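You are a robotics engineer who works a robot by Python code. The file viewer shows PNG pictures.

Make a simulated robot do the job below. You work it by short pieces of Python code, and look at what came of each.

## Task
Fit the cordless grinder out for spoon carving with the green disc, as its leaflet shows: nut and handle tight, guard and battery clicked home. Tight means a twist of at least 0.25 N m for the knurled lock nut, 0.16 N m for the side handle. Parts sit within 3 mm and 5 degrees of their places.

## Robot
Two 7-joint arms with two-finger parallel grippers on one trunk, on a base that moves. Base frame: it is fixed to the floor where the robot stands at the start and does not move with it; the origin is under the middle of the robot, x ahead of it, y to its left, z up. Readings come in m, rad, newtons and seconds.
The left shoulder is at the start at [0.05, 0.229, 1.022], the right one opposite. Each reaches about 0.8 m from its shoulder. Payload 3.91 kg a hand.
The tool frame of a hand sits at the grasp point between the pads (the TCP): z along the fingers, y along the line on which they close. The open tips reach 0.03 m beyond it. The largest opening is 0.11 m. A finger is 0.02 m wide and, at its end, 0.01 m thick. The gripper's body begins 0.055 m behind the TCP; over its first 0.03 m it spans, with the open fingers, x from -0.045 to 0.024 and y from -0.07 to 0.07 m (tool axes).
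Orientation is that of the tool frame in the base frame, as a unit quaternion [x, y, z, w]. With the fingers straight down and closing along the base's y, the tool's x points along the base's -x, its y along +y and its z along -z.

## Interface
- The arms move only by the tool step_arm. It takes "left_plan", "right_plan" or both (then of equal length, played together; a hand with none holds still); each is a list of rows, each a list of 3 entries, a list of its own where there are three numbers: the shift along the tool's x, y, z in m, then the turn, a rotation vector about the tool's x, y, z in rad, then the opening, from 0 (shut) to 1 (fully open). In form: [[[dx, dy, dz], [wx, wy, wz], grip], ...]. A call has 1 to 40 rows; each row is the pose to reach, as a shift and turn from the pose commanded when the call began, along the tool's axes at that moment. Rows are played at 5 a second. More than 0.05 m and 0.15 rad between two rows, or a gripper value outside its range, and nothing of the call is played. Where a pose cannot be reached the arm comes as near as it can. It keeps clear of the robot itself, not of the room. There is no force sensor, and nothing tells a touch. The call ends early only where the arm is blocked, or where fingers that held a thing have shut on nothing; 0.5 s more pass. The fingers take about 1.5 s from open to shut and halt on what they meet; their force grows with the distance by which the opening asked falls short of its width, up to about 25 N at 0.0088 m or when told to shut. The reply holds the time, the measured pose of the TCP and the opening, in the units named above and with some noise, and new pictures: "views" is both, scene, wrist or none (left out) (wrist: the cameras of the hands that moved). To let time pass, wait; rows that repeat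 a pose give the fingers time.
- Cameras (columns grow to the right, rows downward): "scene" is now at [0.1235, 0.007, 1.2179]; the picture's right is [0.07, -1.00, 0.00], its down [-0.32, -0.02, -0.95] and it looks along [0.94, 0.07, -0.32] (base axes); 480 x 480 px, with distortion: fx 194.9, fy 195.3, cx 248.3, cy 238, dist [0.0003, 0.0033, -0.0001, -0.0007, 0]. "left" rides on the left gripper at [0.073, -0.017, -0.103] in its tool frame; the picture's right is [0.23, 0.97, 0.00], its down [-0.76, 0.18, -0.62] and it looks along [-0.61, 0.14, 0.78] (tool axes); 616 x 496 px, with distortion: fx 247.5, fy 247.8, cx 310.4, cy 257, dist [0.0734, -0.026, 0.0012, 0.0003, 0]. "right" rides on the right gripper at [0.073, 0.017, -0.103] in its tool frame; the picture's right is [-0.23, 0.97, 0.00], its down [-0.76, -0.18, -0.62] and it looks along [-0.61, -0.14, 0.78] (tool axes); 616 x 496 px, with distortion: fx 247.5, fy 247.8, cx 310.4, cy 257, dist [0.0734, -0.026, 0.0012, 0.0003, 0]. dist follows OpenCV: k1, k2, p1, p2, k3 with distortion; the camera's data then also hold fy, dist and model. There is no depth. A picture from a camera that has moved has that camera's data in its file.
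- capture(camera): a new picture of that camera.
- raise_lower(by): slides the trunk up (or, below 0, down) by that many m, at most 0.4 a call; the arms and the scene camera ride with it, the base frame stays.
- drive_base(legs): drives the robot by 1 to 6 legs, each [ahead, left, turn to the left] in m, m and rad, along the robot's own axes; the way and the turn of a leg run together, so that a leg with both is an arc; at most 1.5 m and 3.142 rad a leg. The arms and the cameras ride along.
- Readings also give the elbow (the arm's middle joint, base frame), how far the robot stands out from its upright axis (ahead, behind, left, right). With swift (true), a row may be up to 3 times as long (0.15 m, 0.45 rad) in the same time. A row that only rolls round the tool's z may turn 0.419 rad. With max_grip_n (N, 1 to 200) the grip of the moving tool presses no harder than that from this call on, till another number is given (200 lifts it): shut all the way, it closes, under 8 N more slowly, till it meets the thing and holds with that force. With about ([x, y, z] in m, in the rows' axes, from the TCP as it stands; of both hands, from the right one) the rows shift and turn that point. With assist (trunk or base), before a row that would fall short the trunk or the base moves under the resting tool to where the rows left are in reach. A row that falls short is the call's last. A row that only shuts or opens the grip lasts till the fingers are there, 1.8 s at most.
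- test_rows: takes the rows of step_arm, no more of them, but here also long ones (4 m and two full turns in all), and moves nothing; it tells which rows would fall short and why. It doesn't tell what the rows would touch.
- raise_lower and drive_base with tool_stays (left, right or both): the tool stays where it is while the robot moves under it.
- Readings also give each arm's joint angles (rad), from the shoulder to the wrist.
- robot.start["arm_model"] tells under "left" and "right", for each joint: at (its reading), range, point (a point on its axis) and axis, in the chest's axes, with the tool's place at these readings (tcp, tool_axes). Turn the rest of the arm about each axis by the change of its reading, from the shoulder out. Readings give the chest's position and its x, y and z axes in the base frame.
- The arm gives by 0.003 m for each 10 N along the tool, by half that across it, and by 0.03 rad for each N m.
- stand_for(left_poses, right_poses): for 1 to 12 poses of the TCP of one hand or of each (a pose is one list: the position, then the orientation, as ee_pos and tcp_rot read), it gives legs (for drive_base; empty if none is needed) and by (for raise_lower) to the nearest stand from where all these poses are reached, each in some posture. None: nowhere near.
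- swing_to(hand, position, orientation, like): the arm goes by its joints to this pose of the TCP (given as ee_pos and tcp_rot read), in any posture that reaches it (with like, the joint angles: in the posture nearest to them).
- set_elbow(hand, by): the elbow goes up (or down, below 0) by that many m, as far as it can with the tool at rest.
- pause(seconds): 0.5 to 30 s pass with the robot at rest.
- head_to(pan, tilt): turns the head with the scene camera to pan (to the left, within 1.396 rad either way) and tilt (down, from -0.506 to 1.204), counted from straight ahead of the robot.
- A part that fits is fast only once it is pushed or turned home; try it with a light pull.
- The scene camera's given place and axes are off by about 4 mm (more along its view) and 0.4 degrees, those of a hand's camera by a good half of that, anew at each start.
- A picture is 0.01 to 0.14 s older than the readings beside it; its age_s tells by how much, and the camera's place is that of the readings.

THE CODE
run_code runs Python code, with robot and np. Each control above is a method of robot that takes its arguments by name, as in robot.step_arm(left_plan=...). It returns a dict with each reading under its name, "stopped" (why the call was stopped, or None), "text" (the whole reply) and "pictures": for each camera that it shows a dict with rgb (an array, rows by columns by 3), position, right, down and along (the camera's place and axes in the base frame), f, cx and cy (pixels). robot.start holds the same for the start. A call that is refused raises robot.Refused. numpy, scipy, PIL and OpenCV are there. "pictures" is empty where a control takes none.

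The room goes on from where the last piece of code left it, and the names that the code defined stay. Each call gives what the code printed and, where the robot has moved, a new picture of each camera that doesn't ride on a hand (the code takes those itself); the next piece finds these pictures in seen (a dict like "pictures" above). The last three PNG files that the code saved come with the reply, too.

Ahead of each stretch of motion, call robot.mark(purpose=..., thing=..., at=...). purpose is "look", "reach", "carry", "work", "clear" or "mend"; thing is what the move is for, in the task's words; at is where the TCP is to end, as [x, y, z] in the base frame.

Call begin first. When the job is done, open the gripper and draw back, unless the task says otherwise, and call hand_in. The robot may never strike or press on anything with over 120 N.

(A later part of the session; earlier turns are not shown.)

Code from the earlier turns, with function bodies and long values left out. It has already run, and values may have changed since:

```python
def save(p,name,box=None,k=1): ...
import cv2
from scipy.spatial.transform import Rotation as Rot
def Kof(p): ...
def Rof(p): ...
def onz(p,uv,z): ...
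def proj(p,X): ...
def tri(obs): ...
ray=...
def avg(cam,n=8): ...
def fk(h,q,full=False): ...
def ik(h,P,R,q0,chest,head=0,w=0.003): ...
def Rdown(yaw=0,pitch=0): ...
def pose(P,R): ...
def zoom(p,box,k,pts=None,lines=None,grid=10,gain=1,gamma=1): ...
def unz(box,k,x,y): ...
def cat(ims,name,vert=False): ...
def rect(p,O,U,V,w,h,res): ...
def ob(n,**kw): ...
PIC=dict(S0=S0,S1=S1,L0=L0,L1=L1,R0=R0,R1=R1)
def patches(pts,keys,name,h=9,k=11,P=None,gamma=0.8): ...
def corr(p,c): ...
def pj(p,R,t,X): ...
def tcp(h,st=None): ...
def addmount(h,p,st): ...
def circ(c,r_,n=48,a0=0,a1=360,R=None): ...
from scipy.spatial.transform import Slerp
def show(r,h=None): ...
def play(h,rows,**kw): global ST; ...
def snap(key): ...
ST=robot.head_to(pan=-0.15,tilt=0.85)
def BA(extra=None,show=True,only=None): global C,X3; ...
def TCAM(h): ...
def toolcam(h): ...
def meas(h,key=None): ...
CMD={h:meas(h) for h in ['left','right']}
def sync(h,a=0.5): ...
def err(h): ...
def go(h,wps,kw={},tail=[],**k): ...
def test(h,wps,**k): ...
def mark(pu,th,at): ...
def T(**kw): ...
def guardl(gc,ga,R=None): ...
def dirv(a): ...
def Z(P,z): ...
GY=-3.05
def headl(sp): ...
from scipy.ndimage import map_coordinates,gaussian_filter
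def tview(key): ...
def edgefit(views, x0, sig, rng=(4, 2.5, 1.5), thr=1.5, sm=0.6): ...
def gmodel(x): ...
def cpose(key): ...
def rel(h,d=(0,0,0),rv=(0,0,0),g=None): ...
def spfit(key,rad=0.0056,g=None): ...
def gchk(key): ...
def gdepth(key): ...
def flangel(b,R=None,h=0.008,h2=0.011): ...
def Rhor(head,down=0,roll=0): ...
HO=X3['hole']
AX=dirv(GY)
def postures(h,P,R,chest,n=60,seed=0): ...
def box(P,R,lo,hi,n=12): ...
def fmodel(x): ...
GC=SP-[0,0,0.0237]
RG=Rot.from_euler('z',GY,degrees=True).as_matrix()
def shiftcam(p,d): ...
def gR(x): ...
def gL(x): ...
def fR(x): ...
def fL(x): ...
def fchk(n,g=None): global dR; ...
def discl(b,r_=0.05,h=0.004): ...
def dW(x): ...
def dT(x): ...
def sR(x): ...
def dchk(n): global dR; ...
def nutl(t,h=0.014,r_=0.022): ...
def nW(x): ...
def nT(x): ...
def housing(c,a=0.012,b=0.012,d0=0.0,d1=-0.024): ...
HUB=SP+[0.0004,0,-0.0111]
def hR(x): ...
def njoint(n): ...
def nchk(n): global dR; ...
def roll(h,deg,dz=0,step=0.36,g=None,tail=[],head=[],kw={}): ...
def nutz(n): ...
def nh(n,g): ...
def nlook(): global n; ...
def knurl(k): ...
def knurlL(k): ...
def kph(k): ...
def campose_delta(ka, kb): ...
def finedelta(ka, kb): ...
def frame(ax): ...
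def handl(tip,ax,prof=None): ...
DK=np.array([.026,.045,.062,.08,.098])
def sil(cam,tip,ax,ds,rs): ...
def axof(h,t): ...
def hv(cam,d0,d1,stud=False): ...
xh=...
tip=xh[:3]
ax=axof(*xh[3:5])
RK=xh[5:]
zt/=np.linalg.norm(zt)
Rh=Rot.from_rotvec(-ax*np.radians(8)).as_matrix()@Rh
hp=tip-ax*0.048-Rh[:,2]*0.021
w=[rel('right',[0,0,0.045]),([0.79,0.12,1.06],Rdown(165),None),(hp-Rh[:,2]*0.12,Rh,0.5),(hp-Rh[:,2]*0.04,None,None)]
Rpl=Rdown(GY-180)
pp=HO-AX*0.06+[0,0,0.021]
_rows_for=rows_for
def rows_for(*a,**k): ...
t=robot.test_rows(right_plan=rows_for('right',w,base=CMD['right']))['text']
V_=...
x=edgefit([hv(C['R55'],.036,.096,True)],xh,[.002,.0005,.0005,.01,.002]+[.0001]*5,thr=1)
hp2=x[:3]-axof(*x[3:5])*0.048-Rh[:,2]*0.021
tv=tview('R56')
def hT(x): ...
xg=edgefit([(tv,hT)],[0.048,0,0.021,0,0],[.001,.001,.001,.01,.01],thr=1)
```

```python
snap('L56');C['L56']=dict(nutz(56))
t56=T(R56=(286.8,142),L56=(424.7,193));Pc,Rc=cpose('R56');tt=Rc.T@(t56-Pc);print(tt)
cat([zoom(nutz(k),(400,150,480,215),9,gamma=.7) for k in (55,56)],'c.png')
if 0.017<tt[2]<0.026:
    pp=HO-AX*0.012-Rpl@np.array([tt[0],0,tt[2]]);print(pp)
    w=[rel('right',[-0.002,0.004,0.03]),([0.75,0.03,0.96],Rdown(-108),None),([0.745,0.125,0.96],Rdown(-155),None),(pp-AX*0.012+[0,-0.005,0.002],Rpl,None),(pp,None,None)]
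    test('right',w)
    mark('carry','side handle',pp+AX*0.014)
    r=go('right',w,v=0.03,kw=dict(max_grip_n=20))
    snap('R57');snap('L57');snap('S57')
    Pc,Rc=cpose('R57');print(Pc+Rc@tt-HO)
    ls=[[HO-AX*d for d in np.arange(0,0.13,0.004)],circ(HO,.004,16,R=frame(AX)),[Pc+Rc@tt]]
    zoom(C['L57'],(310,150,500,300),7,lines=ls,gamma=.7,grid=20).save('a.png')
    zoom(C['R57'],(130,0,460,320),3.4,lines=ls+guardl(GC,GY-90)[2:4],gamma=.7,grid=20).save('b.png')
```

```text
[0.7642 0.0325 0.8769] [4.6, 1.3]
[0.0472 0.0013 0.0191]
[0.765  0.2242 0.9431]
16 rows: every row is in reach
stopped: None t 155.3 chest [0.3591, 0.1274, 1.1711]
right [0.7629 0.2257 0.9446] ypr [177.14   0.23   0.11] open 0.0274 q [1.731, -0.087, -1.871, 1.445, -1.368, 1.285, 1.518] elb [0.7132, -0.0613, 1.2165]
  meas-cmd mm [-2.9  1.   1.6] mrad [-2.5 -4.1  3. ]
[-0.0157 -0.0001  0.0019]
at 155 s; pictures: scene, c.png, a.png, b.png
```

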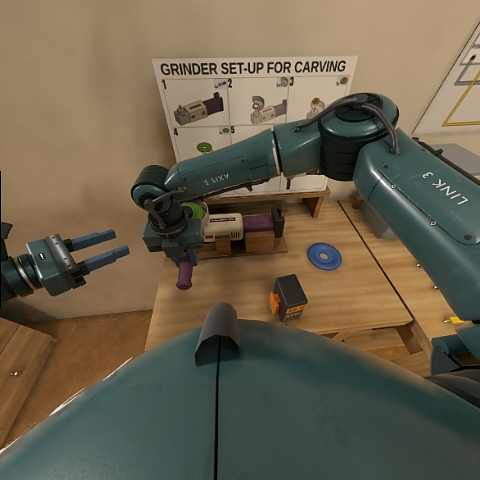

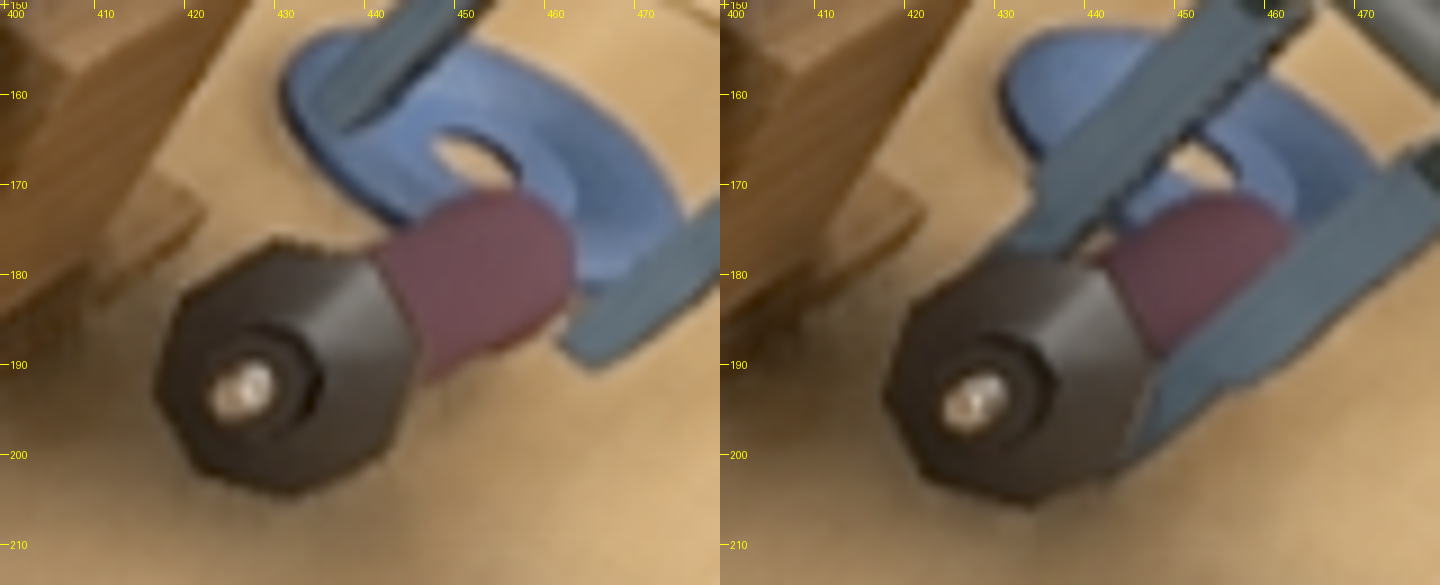

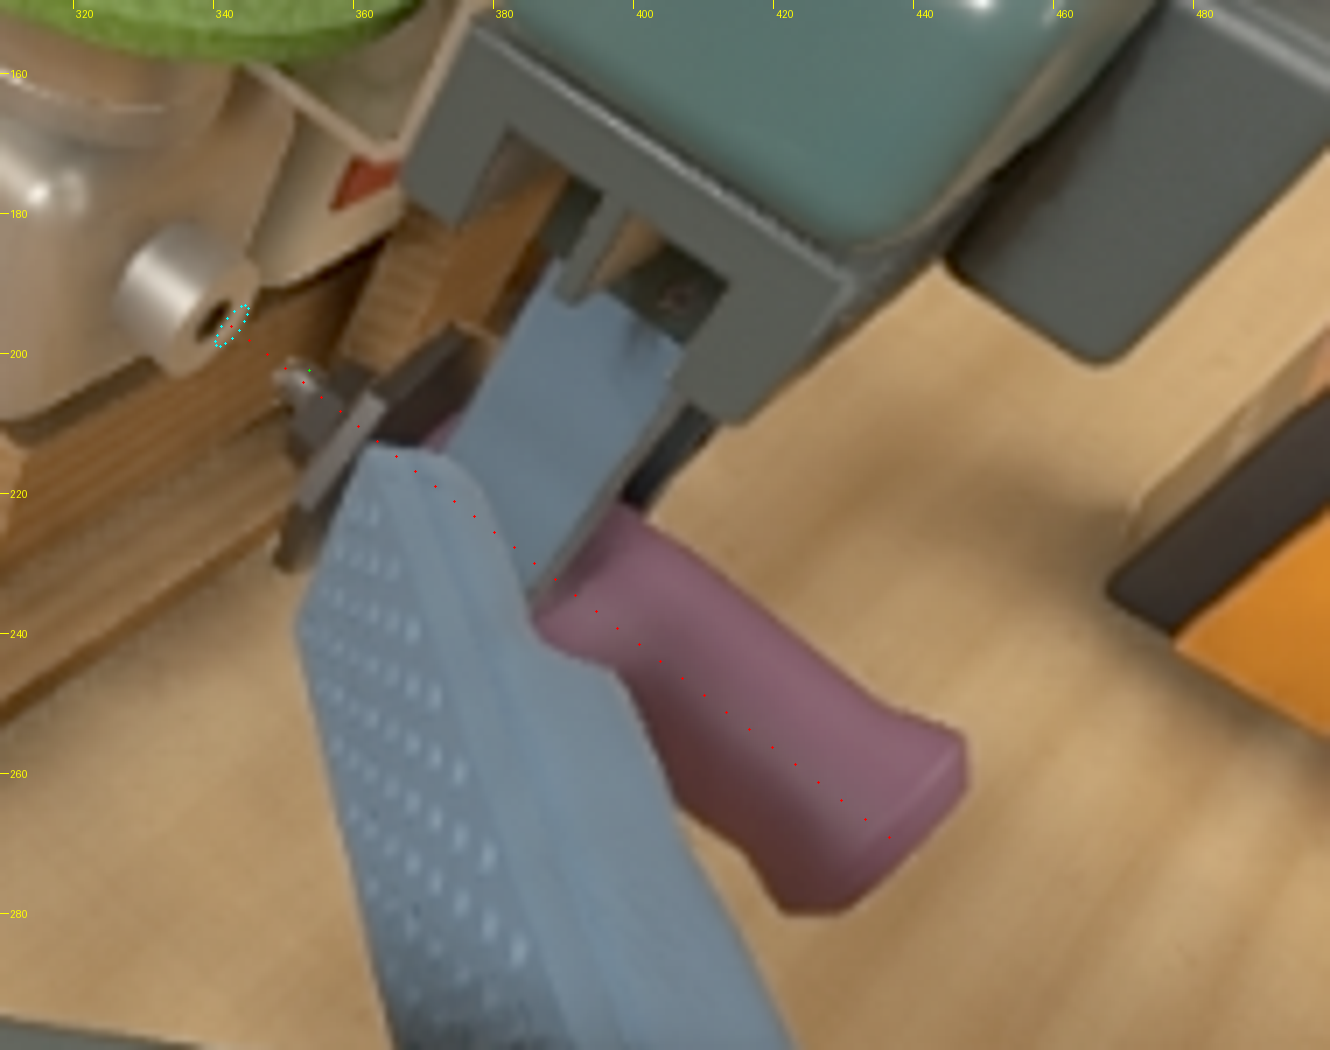

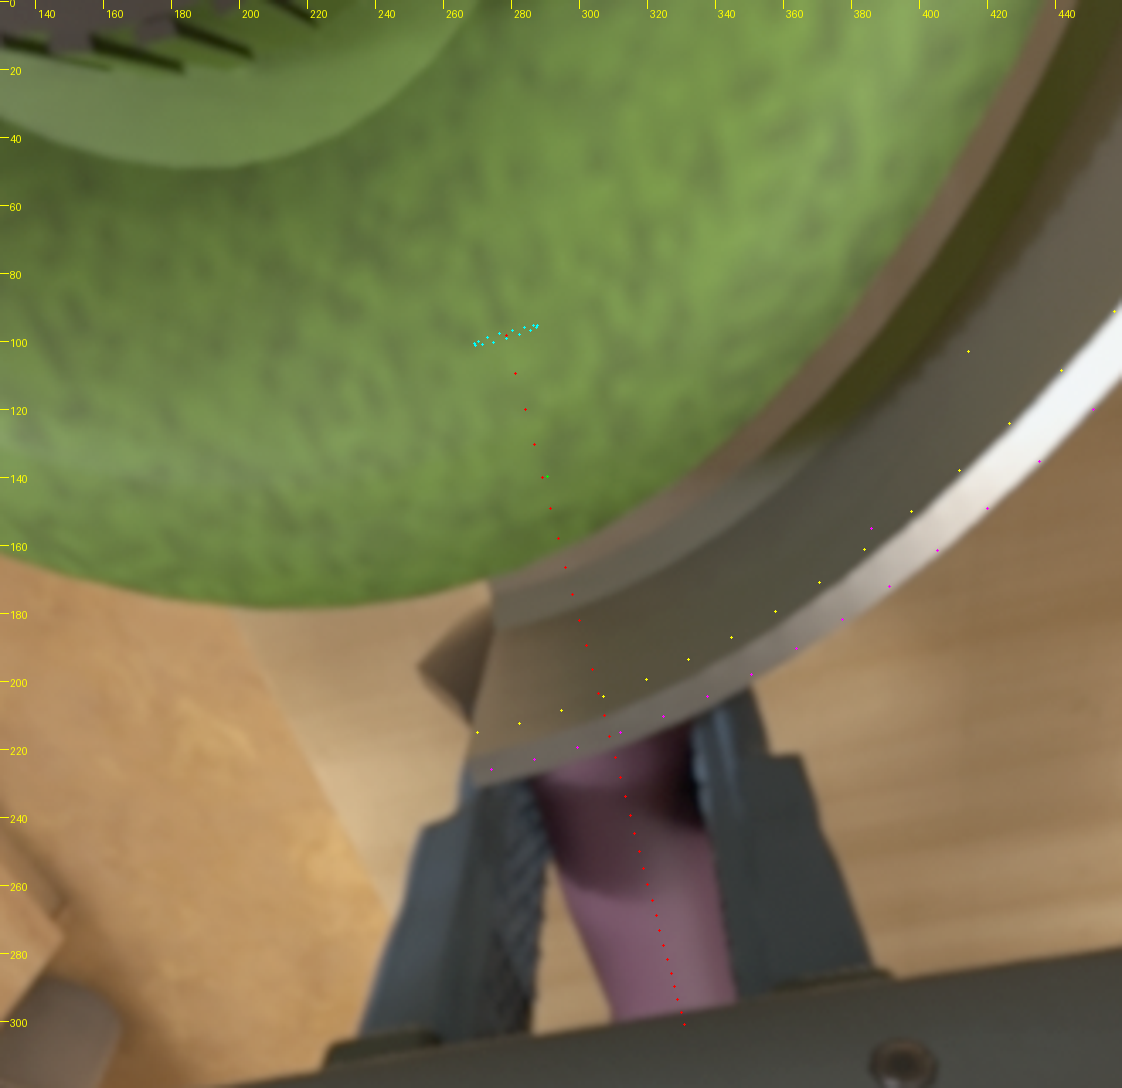

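```python
def regL(n):
    a=PIC['L18']['rgb'].astype(np.float32).mean(2);b=PIC['L%d'%n]['rgb'].astype(np.float32).mean(2)
    hp_=lambda i:(gaussian_filter(np.log(i+10),.8)-gaussian_filter(np.log(i+10),4)).astype(np.float32)
    m=np.zeros(a.shape,np.uint8);m[165:262,270:343]=1
    _,W=cv2.findTransformECC(hp_(a),hp_(b),np.eye(2,3,dtype=np.float32),cv2.MOTION_TRANSLATION,(3,100,1e-6),m,1);print('shift',W[:,2])
    return dict(C['L18'],rgb=cv2.warpAffine(PIC['L%d'%n]['rgb'],W,(616,496),flags=cv2.INTER_CUBIC|cv2.WARP_INVERSE_MAP))
def g2(x):
    c=GC+x[:3];t=c+[0,0,.0245]
    return [circ(t,0.061,30,183,225,R=RG),circ(t,0.0584,30,183,225,R=RG),circ(HUB+x[:3],0.025,20,135,205,R=RG),c+np.linspace([-.0584,0,.004],[-.0584,0,.018],12)@RG.T]
def hchk(n,d0):
    k='R%d'%n;cL=regL(n);Pc,Rc=cpose(k)
    dR=edgefit([(C[k],g2)],d0,[.002,.002,.002],rng=(5,3,2),thr=1);cR=shiftcam(C[k],dR)
    o,d=ray(cR,(286.8,142));at=lambda z:o+d*(z-o[2])/d[2]
    def fn(x):
        a=Rc@np.array([1,0.002,x[1]]);a/=np.linalg.norm(a);t=at(x[0]);ds=np.linspace(.072,.098,14)
        s1=sil(cL,t,a,ds,np.interp(ds,DK,RK));ds=np.linspace(.093,.099,6);s2=sil(cL,t,a,ds,np.interp(ds,DK,RK))
        up=0 if s1[0][0,2]>s1[1][0,2] else 1
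        return [s1[up],s2[1-up]]+sil(cL,t,a,np.linspace(.002,.006,5),np.full(5,.0039))+sil(cL,t,a,np.linspace(.0105,.0135,4),np.full(4,.0096))
    x=edgefit([(cL,fn)],[(Pc-dR)[2]-0.0205,0],[.002,.02],rng=(2,1.5),thr=1)
    t=at(x[0]);print('tip-hole (grinder frame)',RG.T@(t-HO),'axis',RG.T@Rc@[1,.002,x[1]],'tip in tool',Rc.T@(t-Pc+dR))
    cat([zoom(cL,(325,180,385,240),12,lines=[[HO-AX*d for d in np.arange(0,0.03,0.002)]]+fn(x)+[[t]],gamma=.6),zoom(cR,(130,0,460,320),2.3,lines=g2(np.zeros(3)),gamma=.7,grid=50)],'a.png')
    zoom(cL,(325,180,455,290),8,lines=[[HO-AX*d for d in np.arange(0,0.13,0.004)]]+fn(x),gamma=.7,grid=20).save('b.png')
    return dR
dR=hchk(57,[-0.0015,0,0.001])
```

```text
shift [-1.1483  0.2327]
fit [-0.002   0.0024  0.0004] sd [0.     0.0001 0.0001] n 91 of 92 med 0.33
fit [0.9229 0.0211] sd [0.0003 0.0048] n 36 of 38 med 0.3
tip-hole (grinder frame) [-0.0147 -0.0009 -0.0011] axis [ 1.0001  0.0006 -0.0167] tip in tool [ 0.0461 -0.001   0.0216]
at 155 s; pictures: a.png, b.png
```

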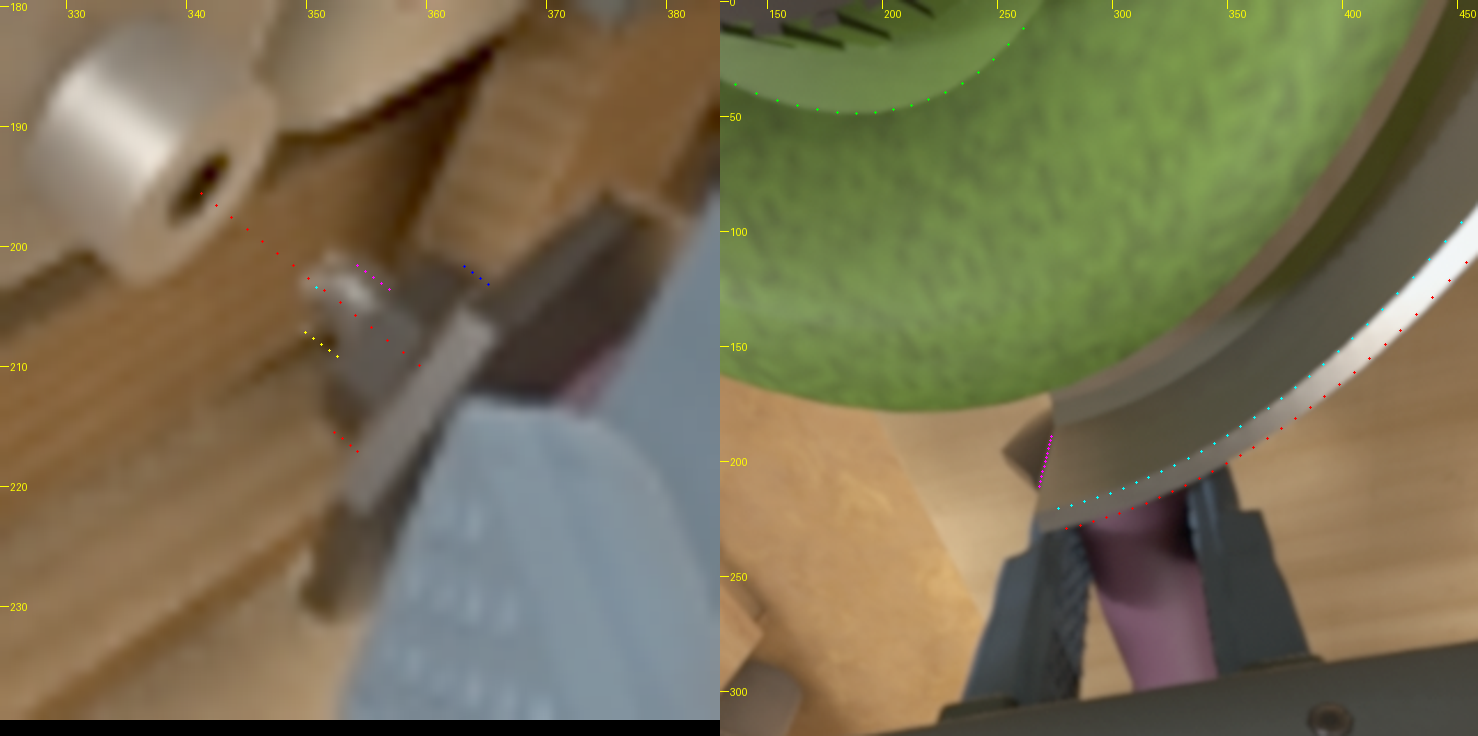

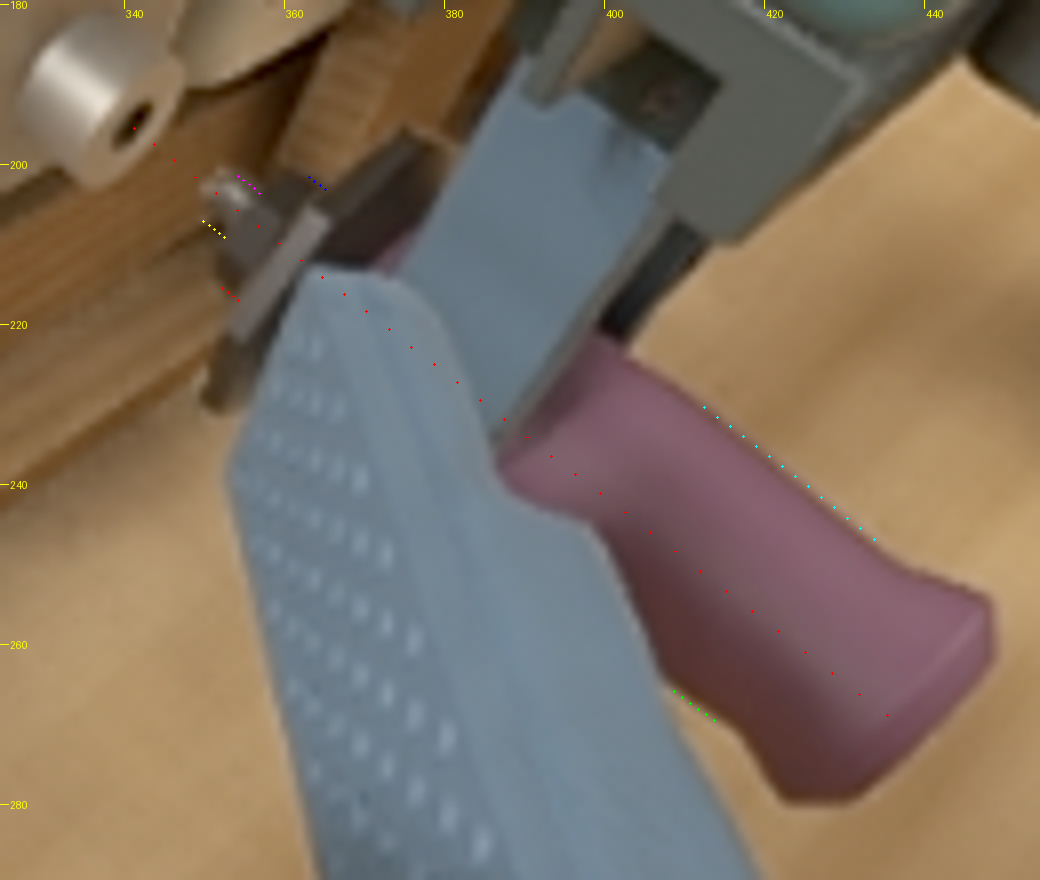

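```python
r=go('right',[rel('right',RG@[0.0118,0.0009,0.0004],RG@[0,-0.9,0])],v=0.004,vend=0.004)
snap('R58');snap('L58');dR=hchk(58,dR)
```

```text
stopped: None t 156.5 chest [0.3589, 0.1275, 1.1711]
right [0.7745 0.2256 0.9456] ypr [177.02   1.27   0.31] open 0.0274 q [1.73, -0.094, -1.876, 1.405, -1.377, 1.288, 1.489] elb [0.7125, -0.057, 1.2164]
  meas-cmd mm [-2.  1.  2.] mrad [-5.1 -6.8  3.1]
shift [-1.218   0.1704]
fit [-0.0012  0.0025  0.0001] sd [0.     0.0001 0.0001] n 89 of 92 med 0.39
fit [0.9243 0.0237] sd [0.0003 0.0049] n 30 of 38 med 0.26
tip-hole (grinder frame) [-0.0014  0.0002  0.0004] axis [ 1.0003  0.0031 -0.0003] tip in tool [ 0.046  -0.001   0.0218]
at 157 s; pictures: scene, a.png, b.png
```

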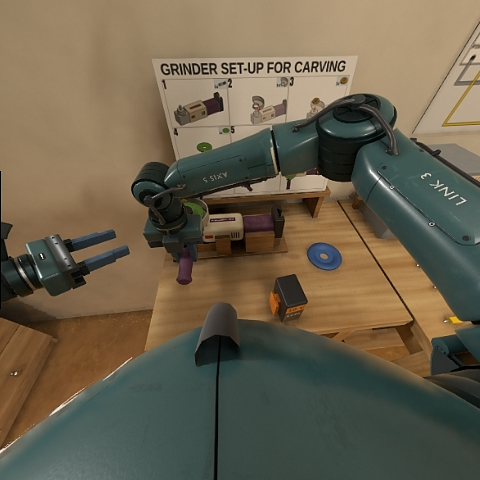

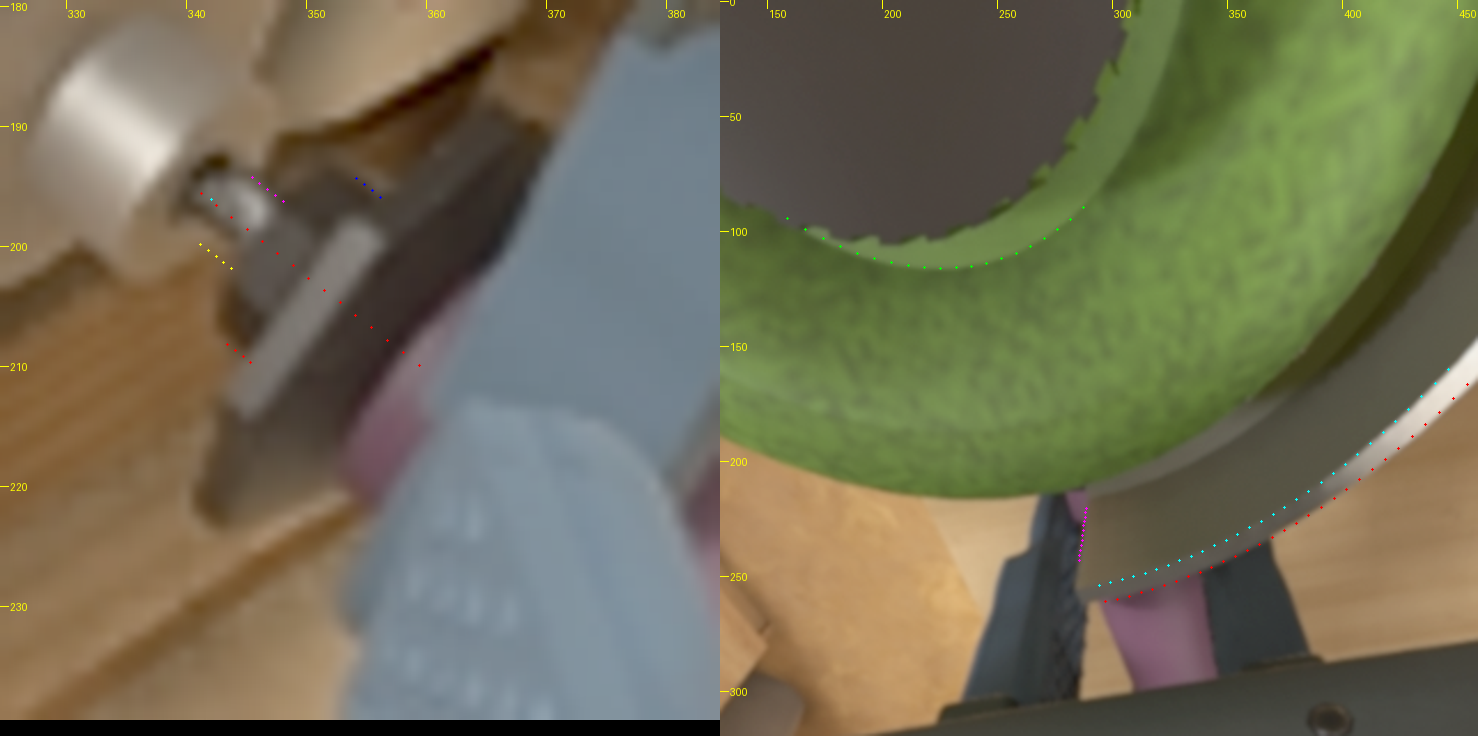

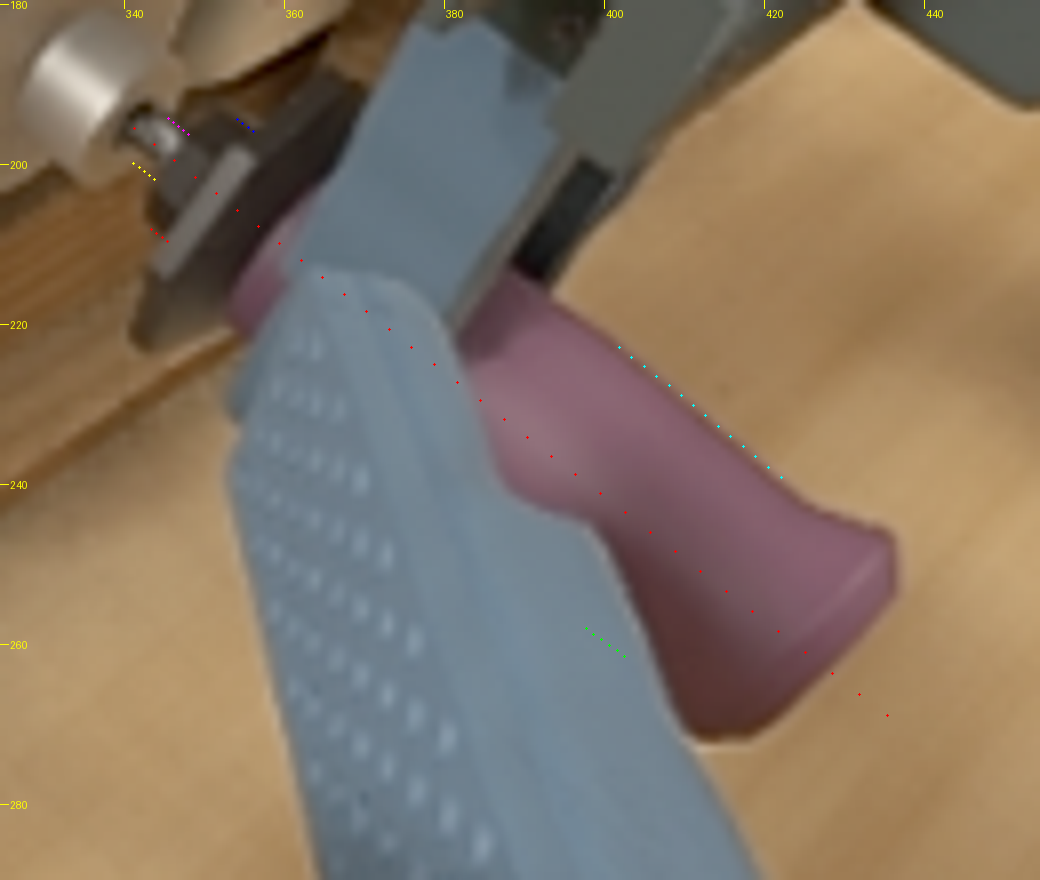

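```python
r=go('right',[rel('right',RG@[0.0045,-0.0001,-0.0003])],v=0.002,vend=0.003)
snap('R59');snap('L59');dR=hchk(59,dR)
```

```text
stopped: None t 157.5 chest [0.3588, 0.1276, 1.1711]
right [0.7802 0.225  0.9438] ypr [177.25   1.27   0.2 ] open 0.0274 q [1.724, -0.094, -1.876, 1.386, -1.375, 1.29, 1.47] elb [0.7119, -0.0545, 1.2149]
  meas-cmd mm [-1.5  1.1  0.9] mrad [-3.3 -5.3  5.6]
shift [-1.1155  0.2117]
fit [-0.0014  0.0029  0.0001] sd [0.     0.0001 0.0001] n 86 of 92 med 0.37
fit [ 0.9256 -0.0089] sd [0.0004 0.005 ] n 26 of 38 med 0.09
tip-hole (grinder frame) [0.0035 0.0002 0.0016] axis [0.9996 0.0041 0.0291] tip in tool [ 0.0465 -0.0007  0.0196]
at 158 s; pictures: scene, a.png, b.png
```

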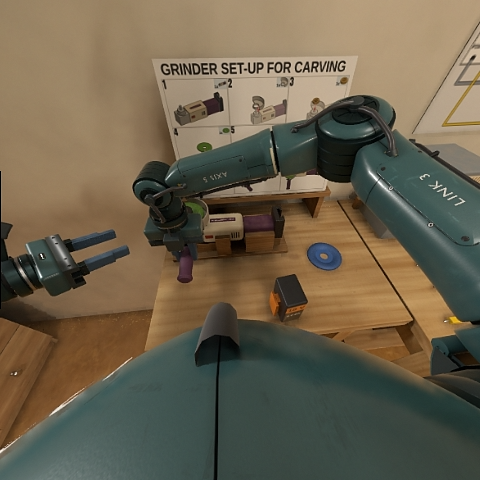

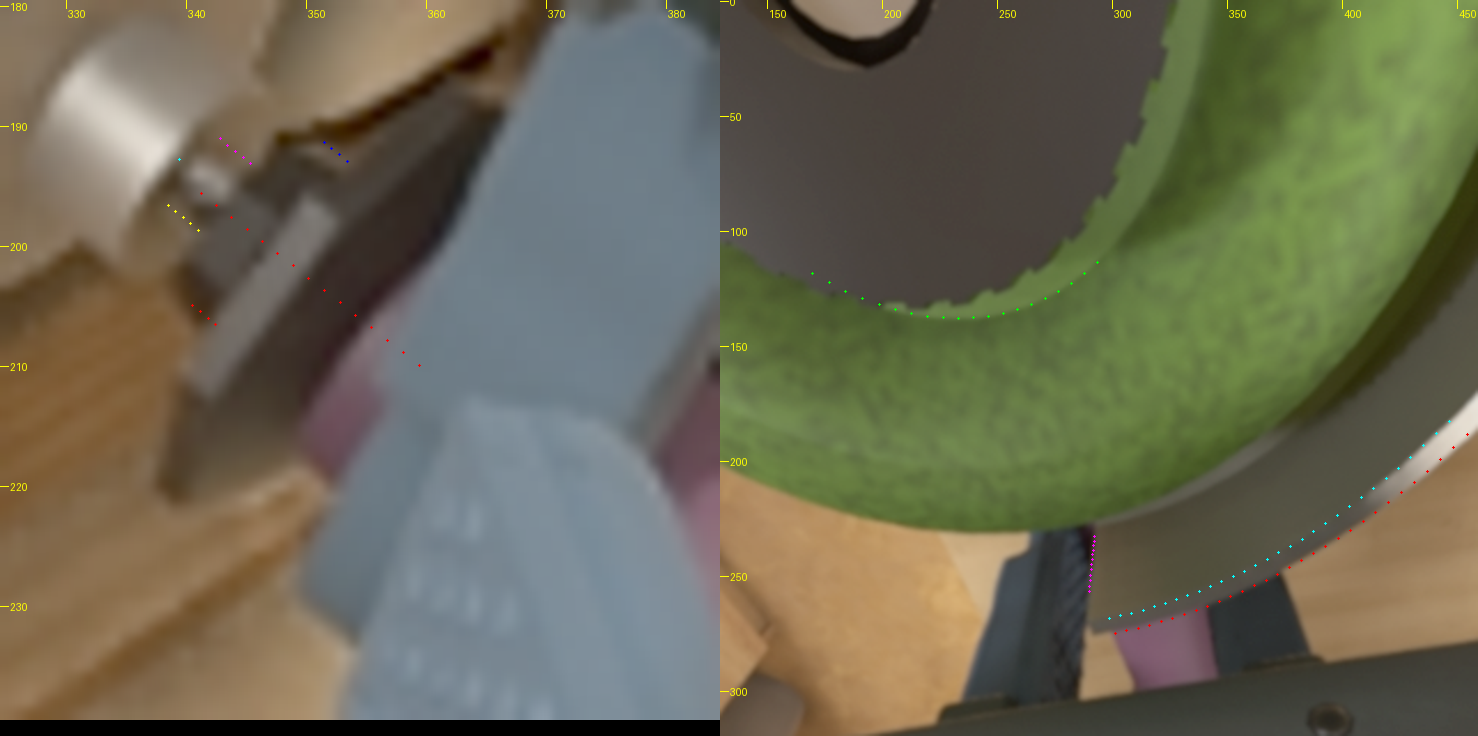

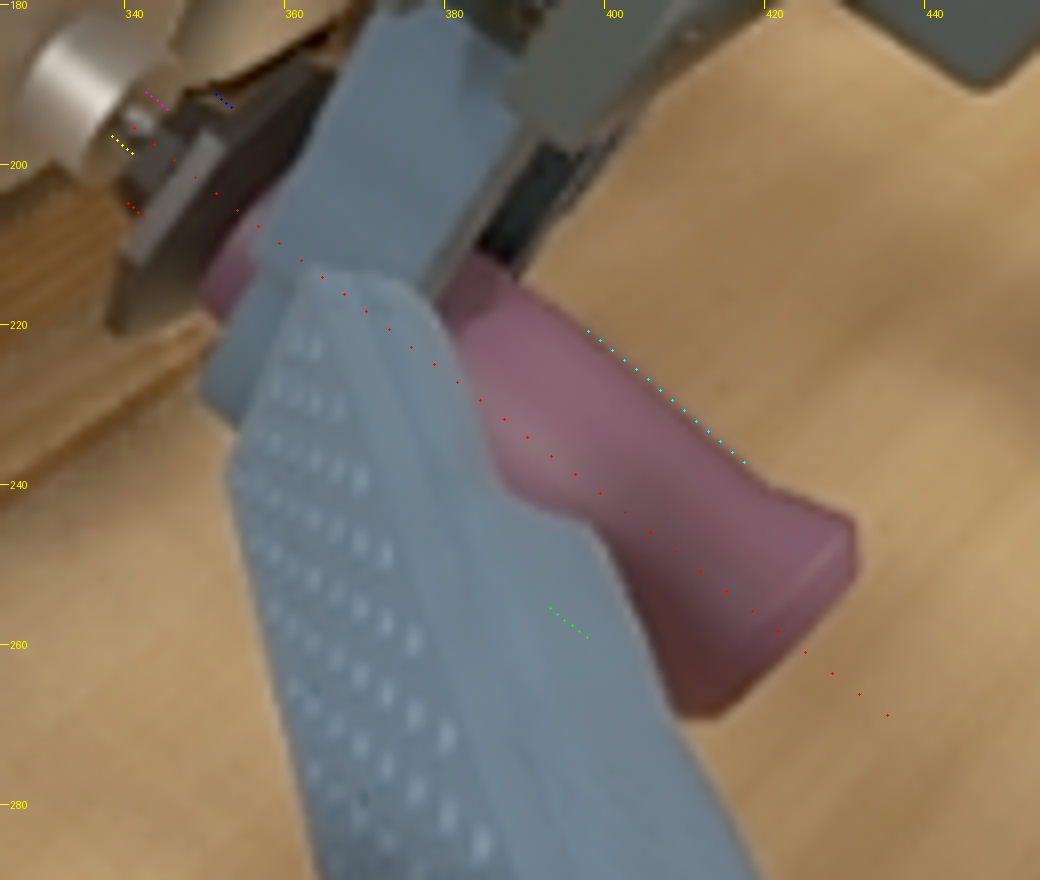

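```python
r=go('right',[rel('right',RG@[0.0028,0,0])],v=0.002,vend=0.003)
snap('R60');snap('L60');dR=hchk(60,dR)
sync('left',1)
lp=lambda d:HO-AX*d
for ro in (-70,-40,0):
    w=[([0.71,0.35,0.99],Rhor(-35,10,ro/3),0.55),(lp(0.175)+[0,0.03,0.012],Rhor(GY-8,0,ro),None),(lp(0.16),Rhor(GY,0,ro),None),(lp(0.10),None,None)]
    test('left',w)
```

```text
stopped: None t 158.3 chest [0.3594, 0.1281, 1.1723]
right [0.7795 0.2251 0.945 ] ypr [177.02   1.14  -0.14] open 0.0273 q [1.724, -0.094, -1.874, 1.382, -1.374, 1.29, 1.468] elb [0.7119, -0.0545, 1.2149]
  meas-cmd mm [-4.4  1.6  2.1] mrad [ 1.3 -3.8  1.3]
shift [-1.1671  0.1333]
fit [-0.0018  0.0023 -0.    ] sd [0.0001 0.0001 0.0001] n 83 of 92 med 0.35
fit [0.9254 0.0177] sd [0.0005 0.0067] n 28 of 38 med 0.26
tip-hole (grinder frame) [0.0041 0.0013 0.0014] axis [ 1.0002 -0.0007  0.0012] tip in tool [ 0.0462 -0.0009  0.0209]
17 rows: left hand would fall short: row 4, 5, 6, 7, 8, 9, 10, 11, 12, 13, 14, 15, 16, 17 (row 4: joint 3, 7 at its end (1 is at the shoulder); short by 0.008 m and 0.07 rad; another posture of the arm reaches the last pose; with assist the robot looks for a place from which the rows are in reach)
14 rows: left hand would fall short: row 3, 4, 5, 6, 7, 8, 9, 10, 11, 12, 13, 14 (row 3: joint 3, 7 at its end (1 is at the shoulder); short by 0.004 m and 0.017 rad; another posture of the arm reaches the last pose; with assist the robot looks for a place from which the rows are in reach)
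11 rows: left hand would fall short: row 3, 4, 5, 6, 7, 8, 9, 10, 11 (row 3: joint 3, 7 at its end (1 is at the shoulder); short by 0.023 m and 0.122 rad; another posture of the arm reaches the last pose; with assist the robot looks for a place from which the rows are in reach)
at 158 s; pictures: scene, a.png, b.png
```

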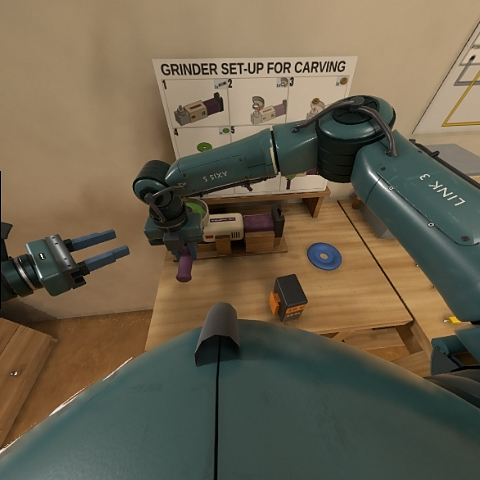

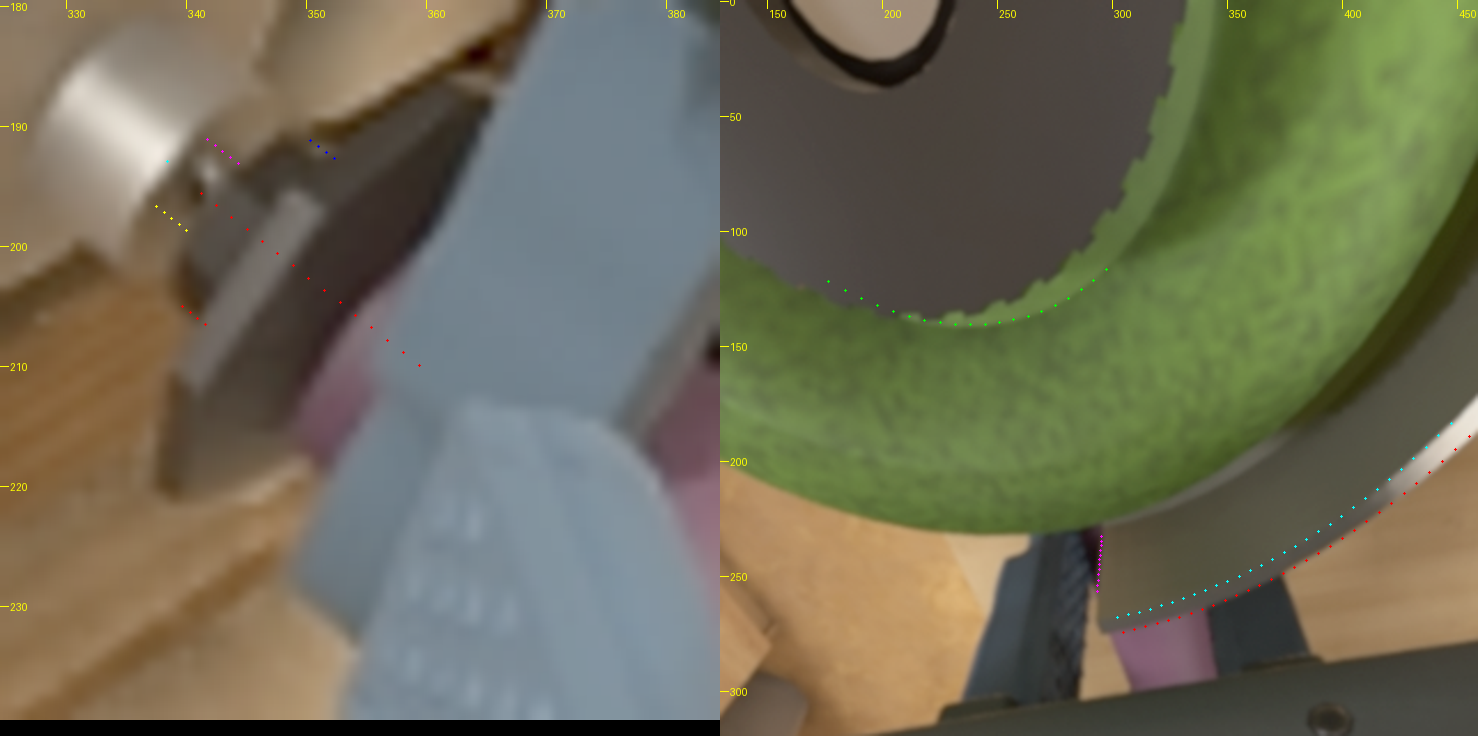

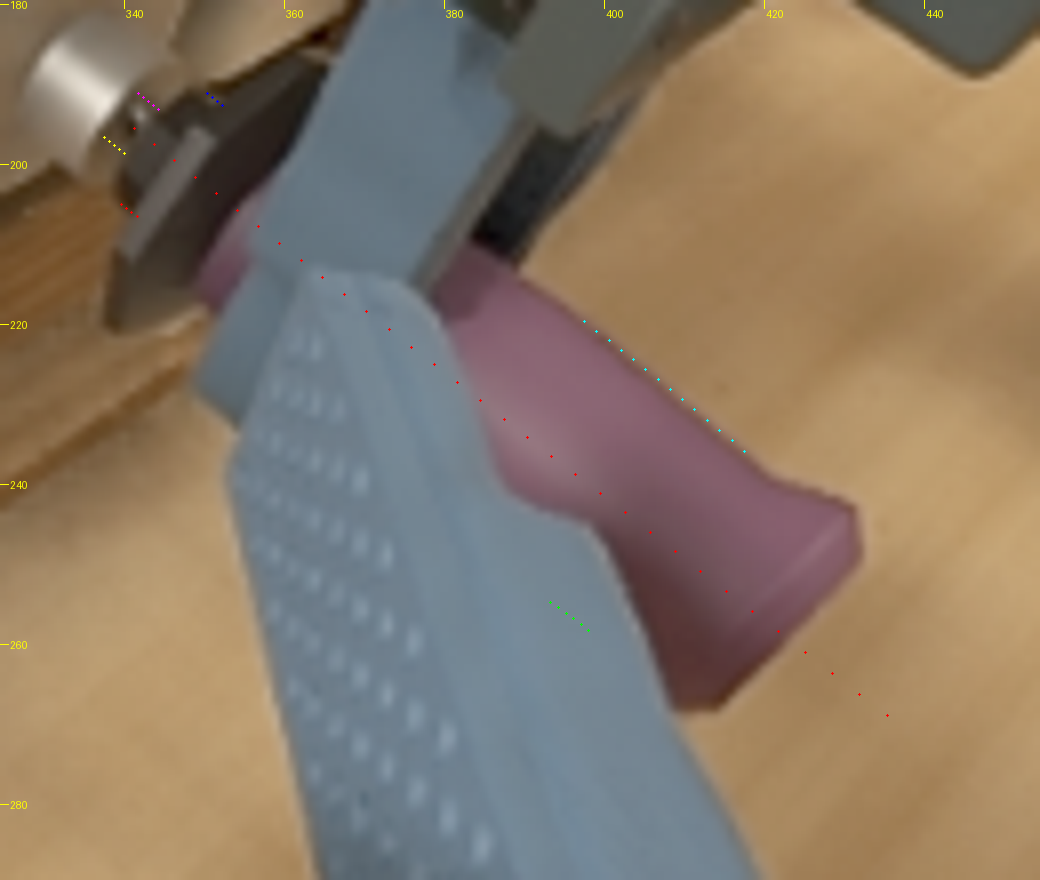

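```python
chest=np.array(ST['chest position']);q0=np.array(ST['left_joint angles'])
RO0=-98
stg=lp(0.10)+RG@[-0.005,0.075,0.004];Rs=Rhor(GY,0,RO0)
qs,e=ik('left',stg,Rs,np.array([0.0,0.75,-0.95,2.25,-1.2,-1.0,0.0]),chest,-0.012);print(qs,e)
for t in np.linspace(0,1,9):
    P,R,pts=fk('left',q0+t*(qs-q0),True);Rc_=Rot.from_euler('z',-0.012).as_matrix();P=Rc_@P+chest
    hs=P+housing(TCAM('left'))@R.T
    print(round(t,2),P,'z',np.round(R[:,2],2),'x',np.round(R[:,0],2),'elb',np.round(pts[3]+chest,2),'cam low',hs[:,2].min().round(3))
for d in (0.1,0.095):
    print(robot.stand_for(left_poses=[pose(stg,Rs)]+[pose(lp(d),Rhor(GY,0,ro)) for ro in (RO0,0,75)])['text'])
```

```text
[-0.1276  0.8497 -0.9187  2.3342 -1.2288 -1.0761  0.1747] 1.6177435243860356e-05
0.0 [0.766  0.3715 1.0078] z [ 0.6  -0.76 -0.25] x [ 0.16 -0.2   0.97] elb [0.41 0.67 1.16] cam low 1.094
0.12 [0.767  0.3503 0.9678] z [ 0.6  -0.71 -0.36] x [ 0.34 -0.19  0.92] elb [0.44 0.67 1.16] cam low 1.06
0.25 [0.766  0.3263 0.9374] z [ 0.61 -0.68 -0.41] x [ 0.47 -0.11  0.88] elb [0.46 0.66 1.14] cam low 1.029
0.38 [0.7632 0.3003 0.9175] z [ 0.65 -0.65 -0.39] x [0.55 0.05 0.83] elb [0.48 0.65 1.12] cam low 1.001
0.5 [0.7591 0.2764 0.9081] z [ 0.72 -0.61 -0.34] x [0.59 0.27 0.76] elb [0.49 0.64 1.08] cam low 0.976
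0.62 [0.7541 0.26   0.908 ] z [ 0.8  -0.55 -0.25] x [0.56 0.53 0.63] elb [0.48 0.63 1.05] cam low 0.954
0.75 [0.748  0.2568 0.914 ] z [ 0.88 -0.44 -0.15] x [0.46 0.78 0.43] elb [0.46 0.62 1.01] cam low 0.932
0.88 [0.7391 0.2705 0.9219] z [ 0.96 -0.27 -0.06] x [0.28 0.95 0.16] elb [0.43 0.6  0.98] cam low 0.909
1.0 [0.7233 0.3015 0.928 ] z [ 1.   -0.04 -0.  ] x [ 0.04  0.99 -0.14] elb [0.39 0.58 0.96] cam low 0.88
legs: []
by: 0.0
legs: []
by: 0.0
at 158 s; pictures: scene
```

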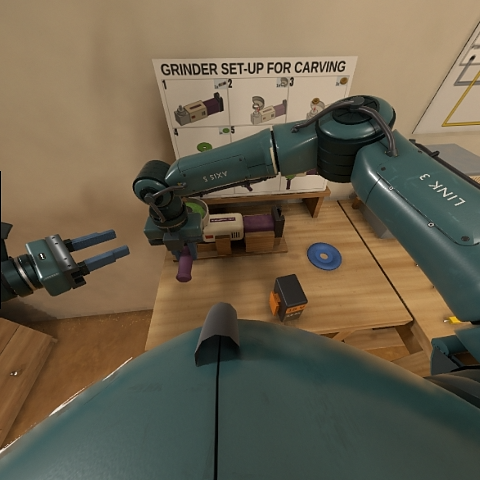

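```python
mid=np.array([0.725,0.385,0.975]);Rm=Rhor(-22,5,-65)
qm,e=ik('left',mid,Rm,np.array([0.0,1.2,-0.9,2.3,-1.0,-0.7,-0.5]),chest,-0.012);print(qm,e)
for t in np.linspace(0,1,9):
    P,R,pts=fk('left',q0+t*(qm-q0),True);P=Rc_@P+chest
    print(round(t,2),P,'z',np.round(R[:,2],2),'x',np.round(R[:,0],2),'elb',np.round(pts[3]+chest,2))
q=qm
for t in np.linspace(0,1,6):
    q,e=ik('left',mid+t*(stg-mid),Slerp([0,1],Rot.from_matrix([Rm,Rs]))(t).as_matrix(),q,chest,-0.012);print(q,e)
```

```text
[-0.0011  1.6078 -0.9339  2.4382 -1.2552 -0.8324  0.2904] 9.97896105754352e-05
0.0 [0.766  0.3715 1.0078] z [ 0.6  -0.76 -0.25] x [ 0.16 -0.2   0.97] elb [0.41 0.67 1.16]
0.12 [0.7618 0.3783 0.9763] z [ 0.64 -0.68 -0.36] x [ 0.34 -0.17  0.92] elb [0.41 0.67 1.17]
0.25 [0.758  0.3863 0.9531] z [ 0.68 -0.6  -0.43] x [ 0.48 -0.08  0.88] elb [0.41 0.67 1.17]
0.38 [0.7547 0.3936 0.9384] z [ 0.73 -0.52 -0.45] x [0.55 0.04 0.83] elb [0.41 0.67 1.17]
0.5 [0.7516 0.3985 0.9319] z [ 0.78 -0.45 -0.44] x [0.57 0.19 0.8 ] elb [0.41 0.67 1.17]
0.62 [0.7481 0.4001 0.9332] z [ 0.83 -0.4  -0.39] x [0.54 0.36 0.76] elb [0.42 0.67 1.17]
0.75 [0.7432 0.3981 0.9414] z [ 0.87 -0.37 -0.32] x [0.48 0.54 0.7 ] elb [0.42 0.67 1.17]
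0.88 [0.7358 0.3927 0.9556] z [ 0.91 -0.36 -0.21] x [0.41 0.7  0.59] elb [0.42 0.67 1.17]
1.0 [0.725  0.3849 0.975 ] z [ 0.93 -0.36 -0.09] x [0.36 0.83 0.42] elb [0.42 0.67 1.17]
[-0.0012  1.6083 -0.9341  2.4381 -1.2559 -0.8325  0.2914] 1.5090990291306582e-07
[-0.0095  1.4634 -0.9486  2.439  -1.205  -0.8929  0.2307] 1.3736320809122211e-05
[-0.0166  1.3158 -0.9664  2.4286 -1.1803 -0.9568  0.1919] 1.0979737413267074e-05
[-0.0242  1.1691 -0.9848  2.4071 -1.1773 -1.0209  0.1751] 9.199937823419408e-06
[-0.0324  1.0261 -1.0019  2.3753 -1.1903 -1.083   0.179 ] 8.334072349632848e-06
[-0.0406  0.8886 -1.0171  2.3342 -1.2136 -1.1421  0.2017] 8.036146984917216e-06
at 158 s; pictures: none, as the robot has not moved
```

```python
mid=np.array([0.73,0.39,0.98]);qm,e=ik('left',mid,Rm,np.array([0.0,1.5,-0.85,2.4,-1.2,-0.8,0.25]),chest,-0.012);print(qm)
mark('reach','side handle',lp(0.10))
ST=robot.swing_to(hand='left',position=mid.tolist(),orientation=Rot.from_matrix(Rm).as_quat().tolist(),like=qm.tolist());show(ST)
CMD['left']=(mid,Rm);err('left');sync('left',0.5)
w=[(stg,Rs,0.55),(lp(0.10)+RG@[0,0.035,0],None,None)]
test('left',w)
test('left',w+[(lp(0.10),None,None),(None,Rhor(GY,0,0),None),(None,Rhor(GY,0,75),None)],w=.25)
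```

```text
[-0.0251  1.6331 -0.8873  2.4335 -1.2477 -0.8227  0.3205]
stopped: None t 162.5 chest [0.3596, 0.1281, 1.1723]
left [0.7297 0.3898 0.9798] ypr [-114.54   24.83   84.1 ] open 0.0565 q [0.044, 1.63, -0.949, 2.435, -1.239, -0.812, 0.314] elb [0.4273, 0.6666, 1.1762]
right [0.7797 0.2251 0.945 ] ypr [177.02   1.14  -0.26] open 0.0273 q [1.735, -0.096, -1.887, 1.382, -1.36, 1.278, 1.464] elb [0.7117, -0.0594, 1.2149]
  meas-cmd mm [-0.5 -0.6 -0.9] mrad [ 0.3  5.6 -0.2]
9 rows: every row is in reach
20 rows: every row is in reach
at 163 s; pictures: scene
```

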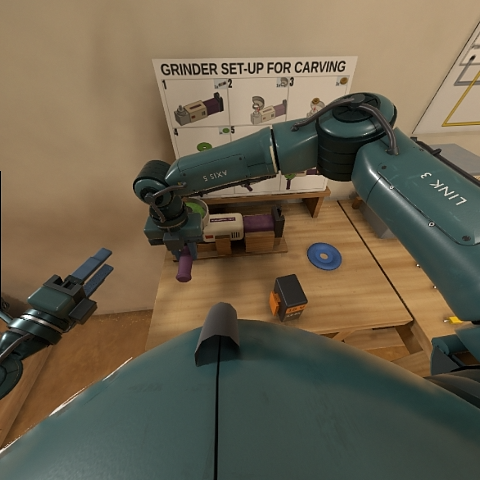

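```python
r=go('left',w,v=0.025)
snap('L61');snap('S61');snap('R61')
tipH=HO+AX*0.004
ls=sil(C['L61'],tipH,AX,np.linspace(.03,.098,24),np.interp(np.linspace(.03,.098,24),DK,RK))+[[HO-AX*d for d in np.arange(0,0.12,0.004)]]
zoom(C['L61'],(150,40,480,330),4,lines=ls,gamma=.7,grid=20).save('a.png')
zoom(C['S61'],(40,160,300,380),5,gamma=.7,grid=20).save('b.png')
```

```text
stopped: None t 165.0 chest [0.3596, 0.1281, 1.1727]
left [0.7259 0.2632 0.9242] ypr [-93.36  -8.14  90.35] open 0.0597 q [-0.04, 0.721, -1.021, 2.283, -1.237, -1.117, 0.089] elb [0.4159, 0.547, 0.9244]
  meas-cmd mm [0.1 1.4 0. ] mrad [-1.3 -5.3 -3.6]
at 165 s; pictures: scene, a.png, b.png
```

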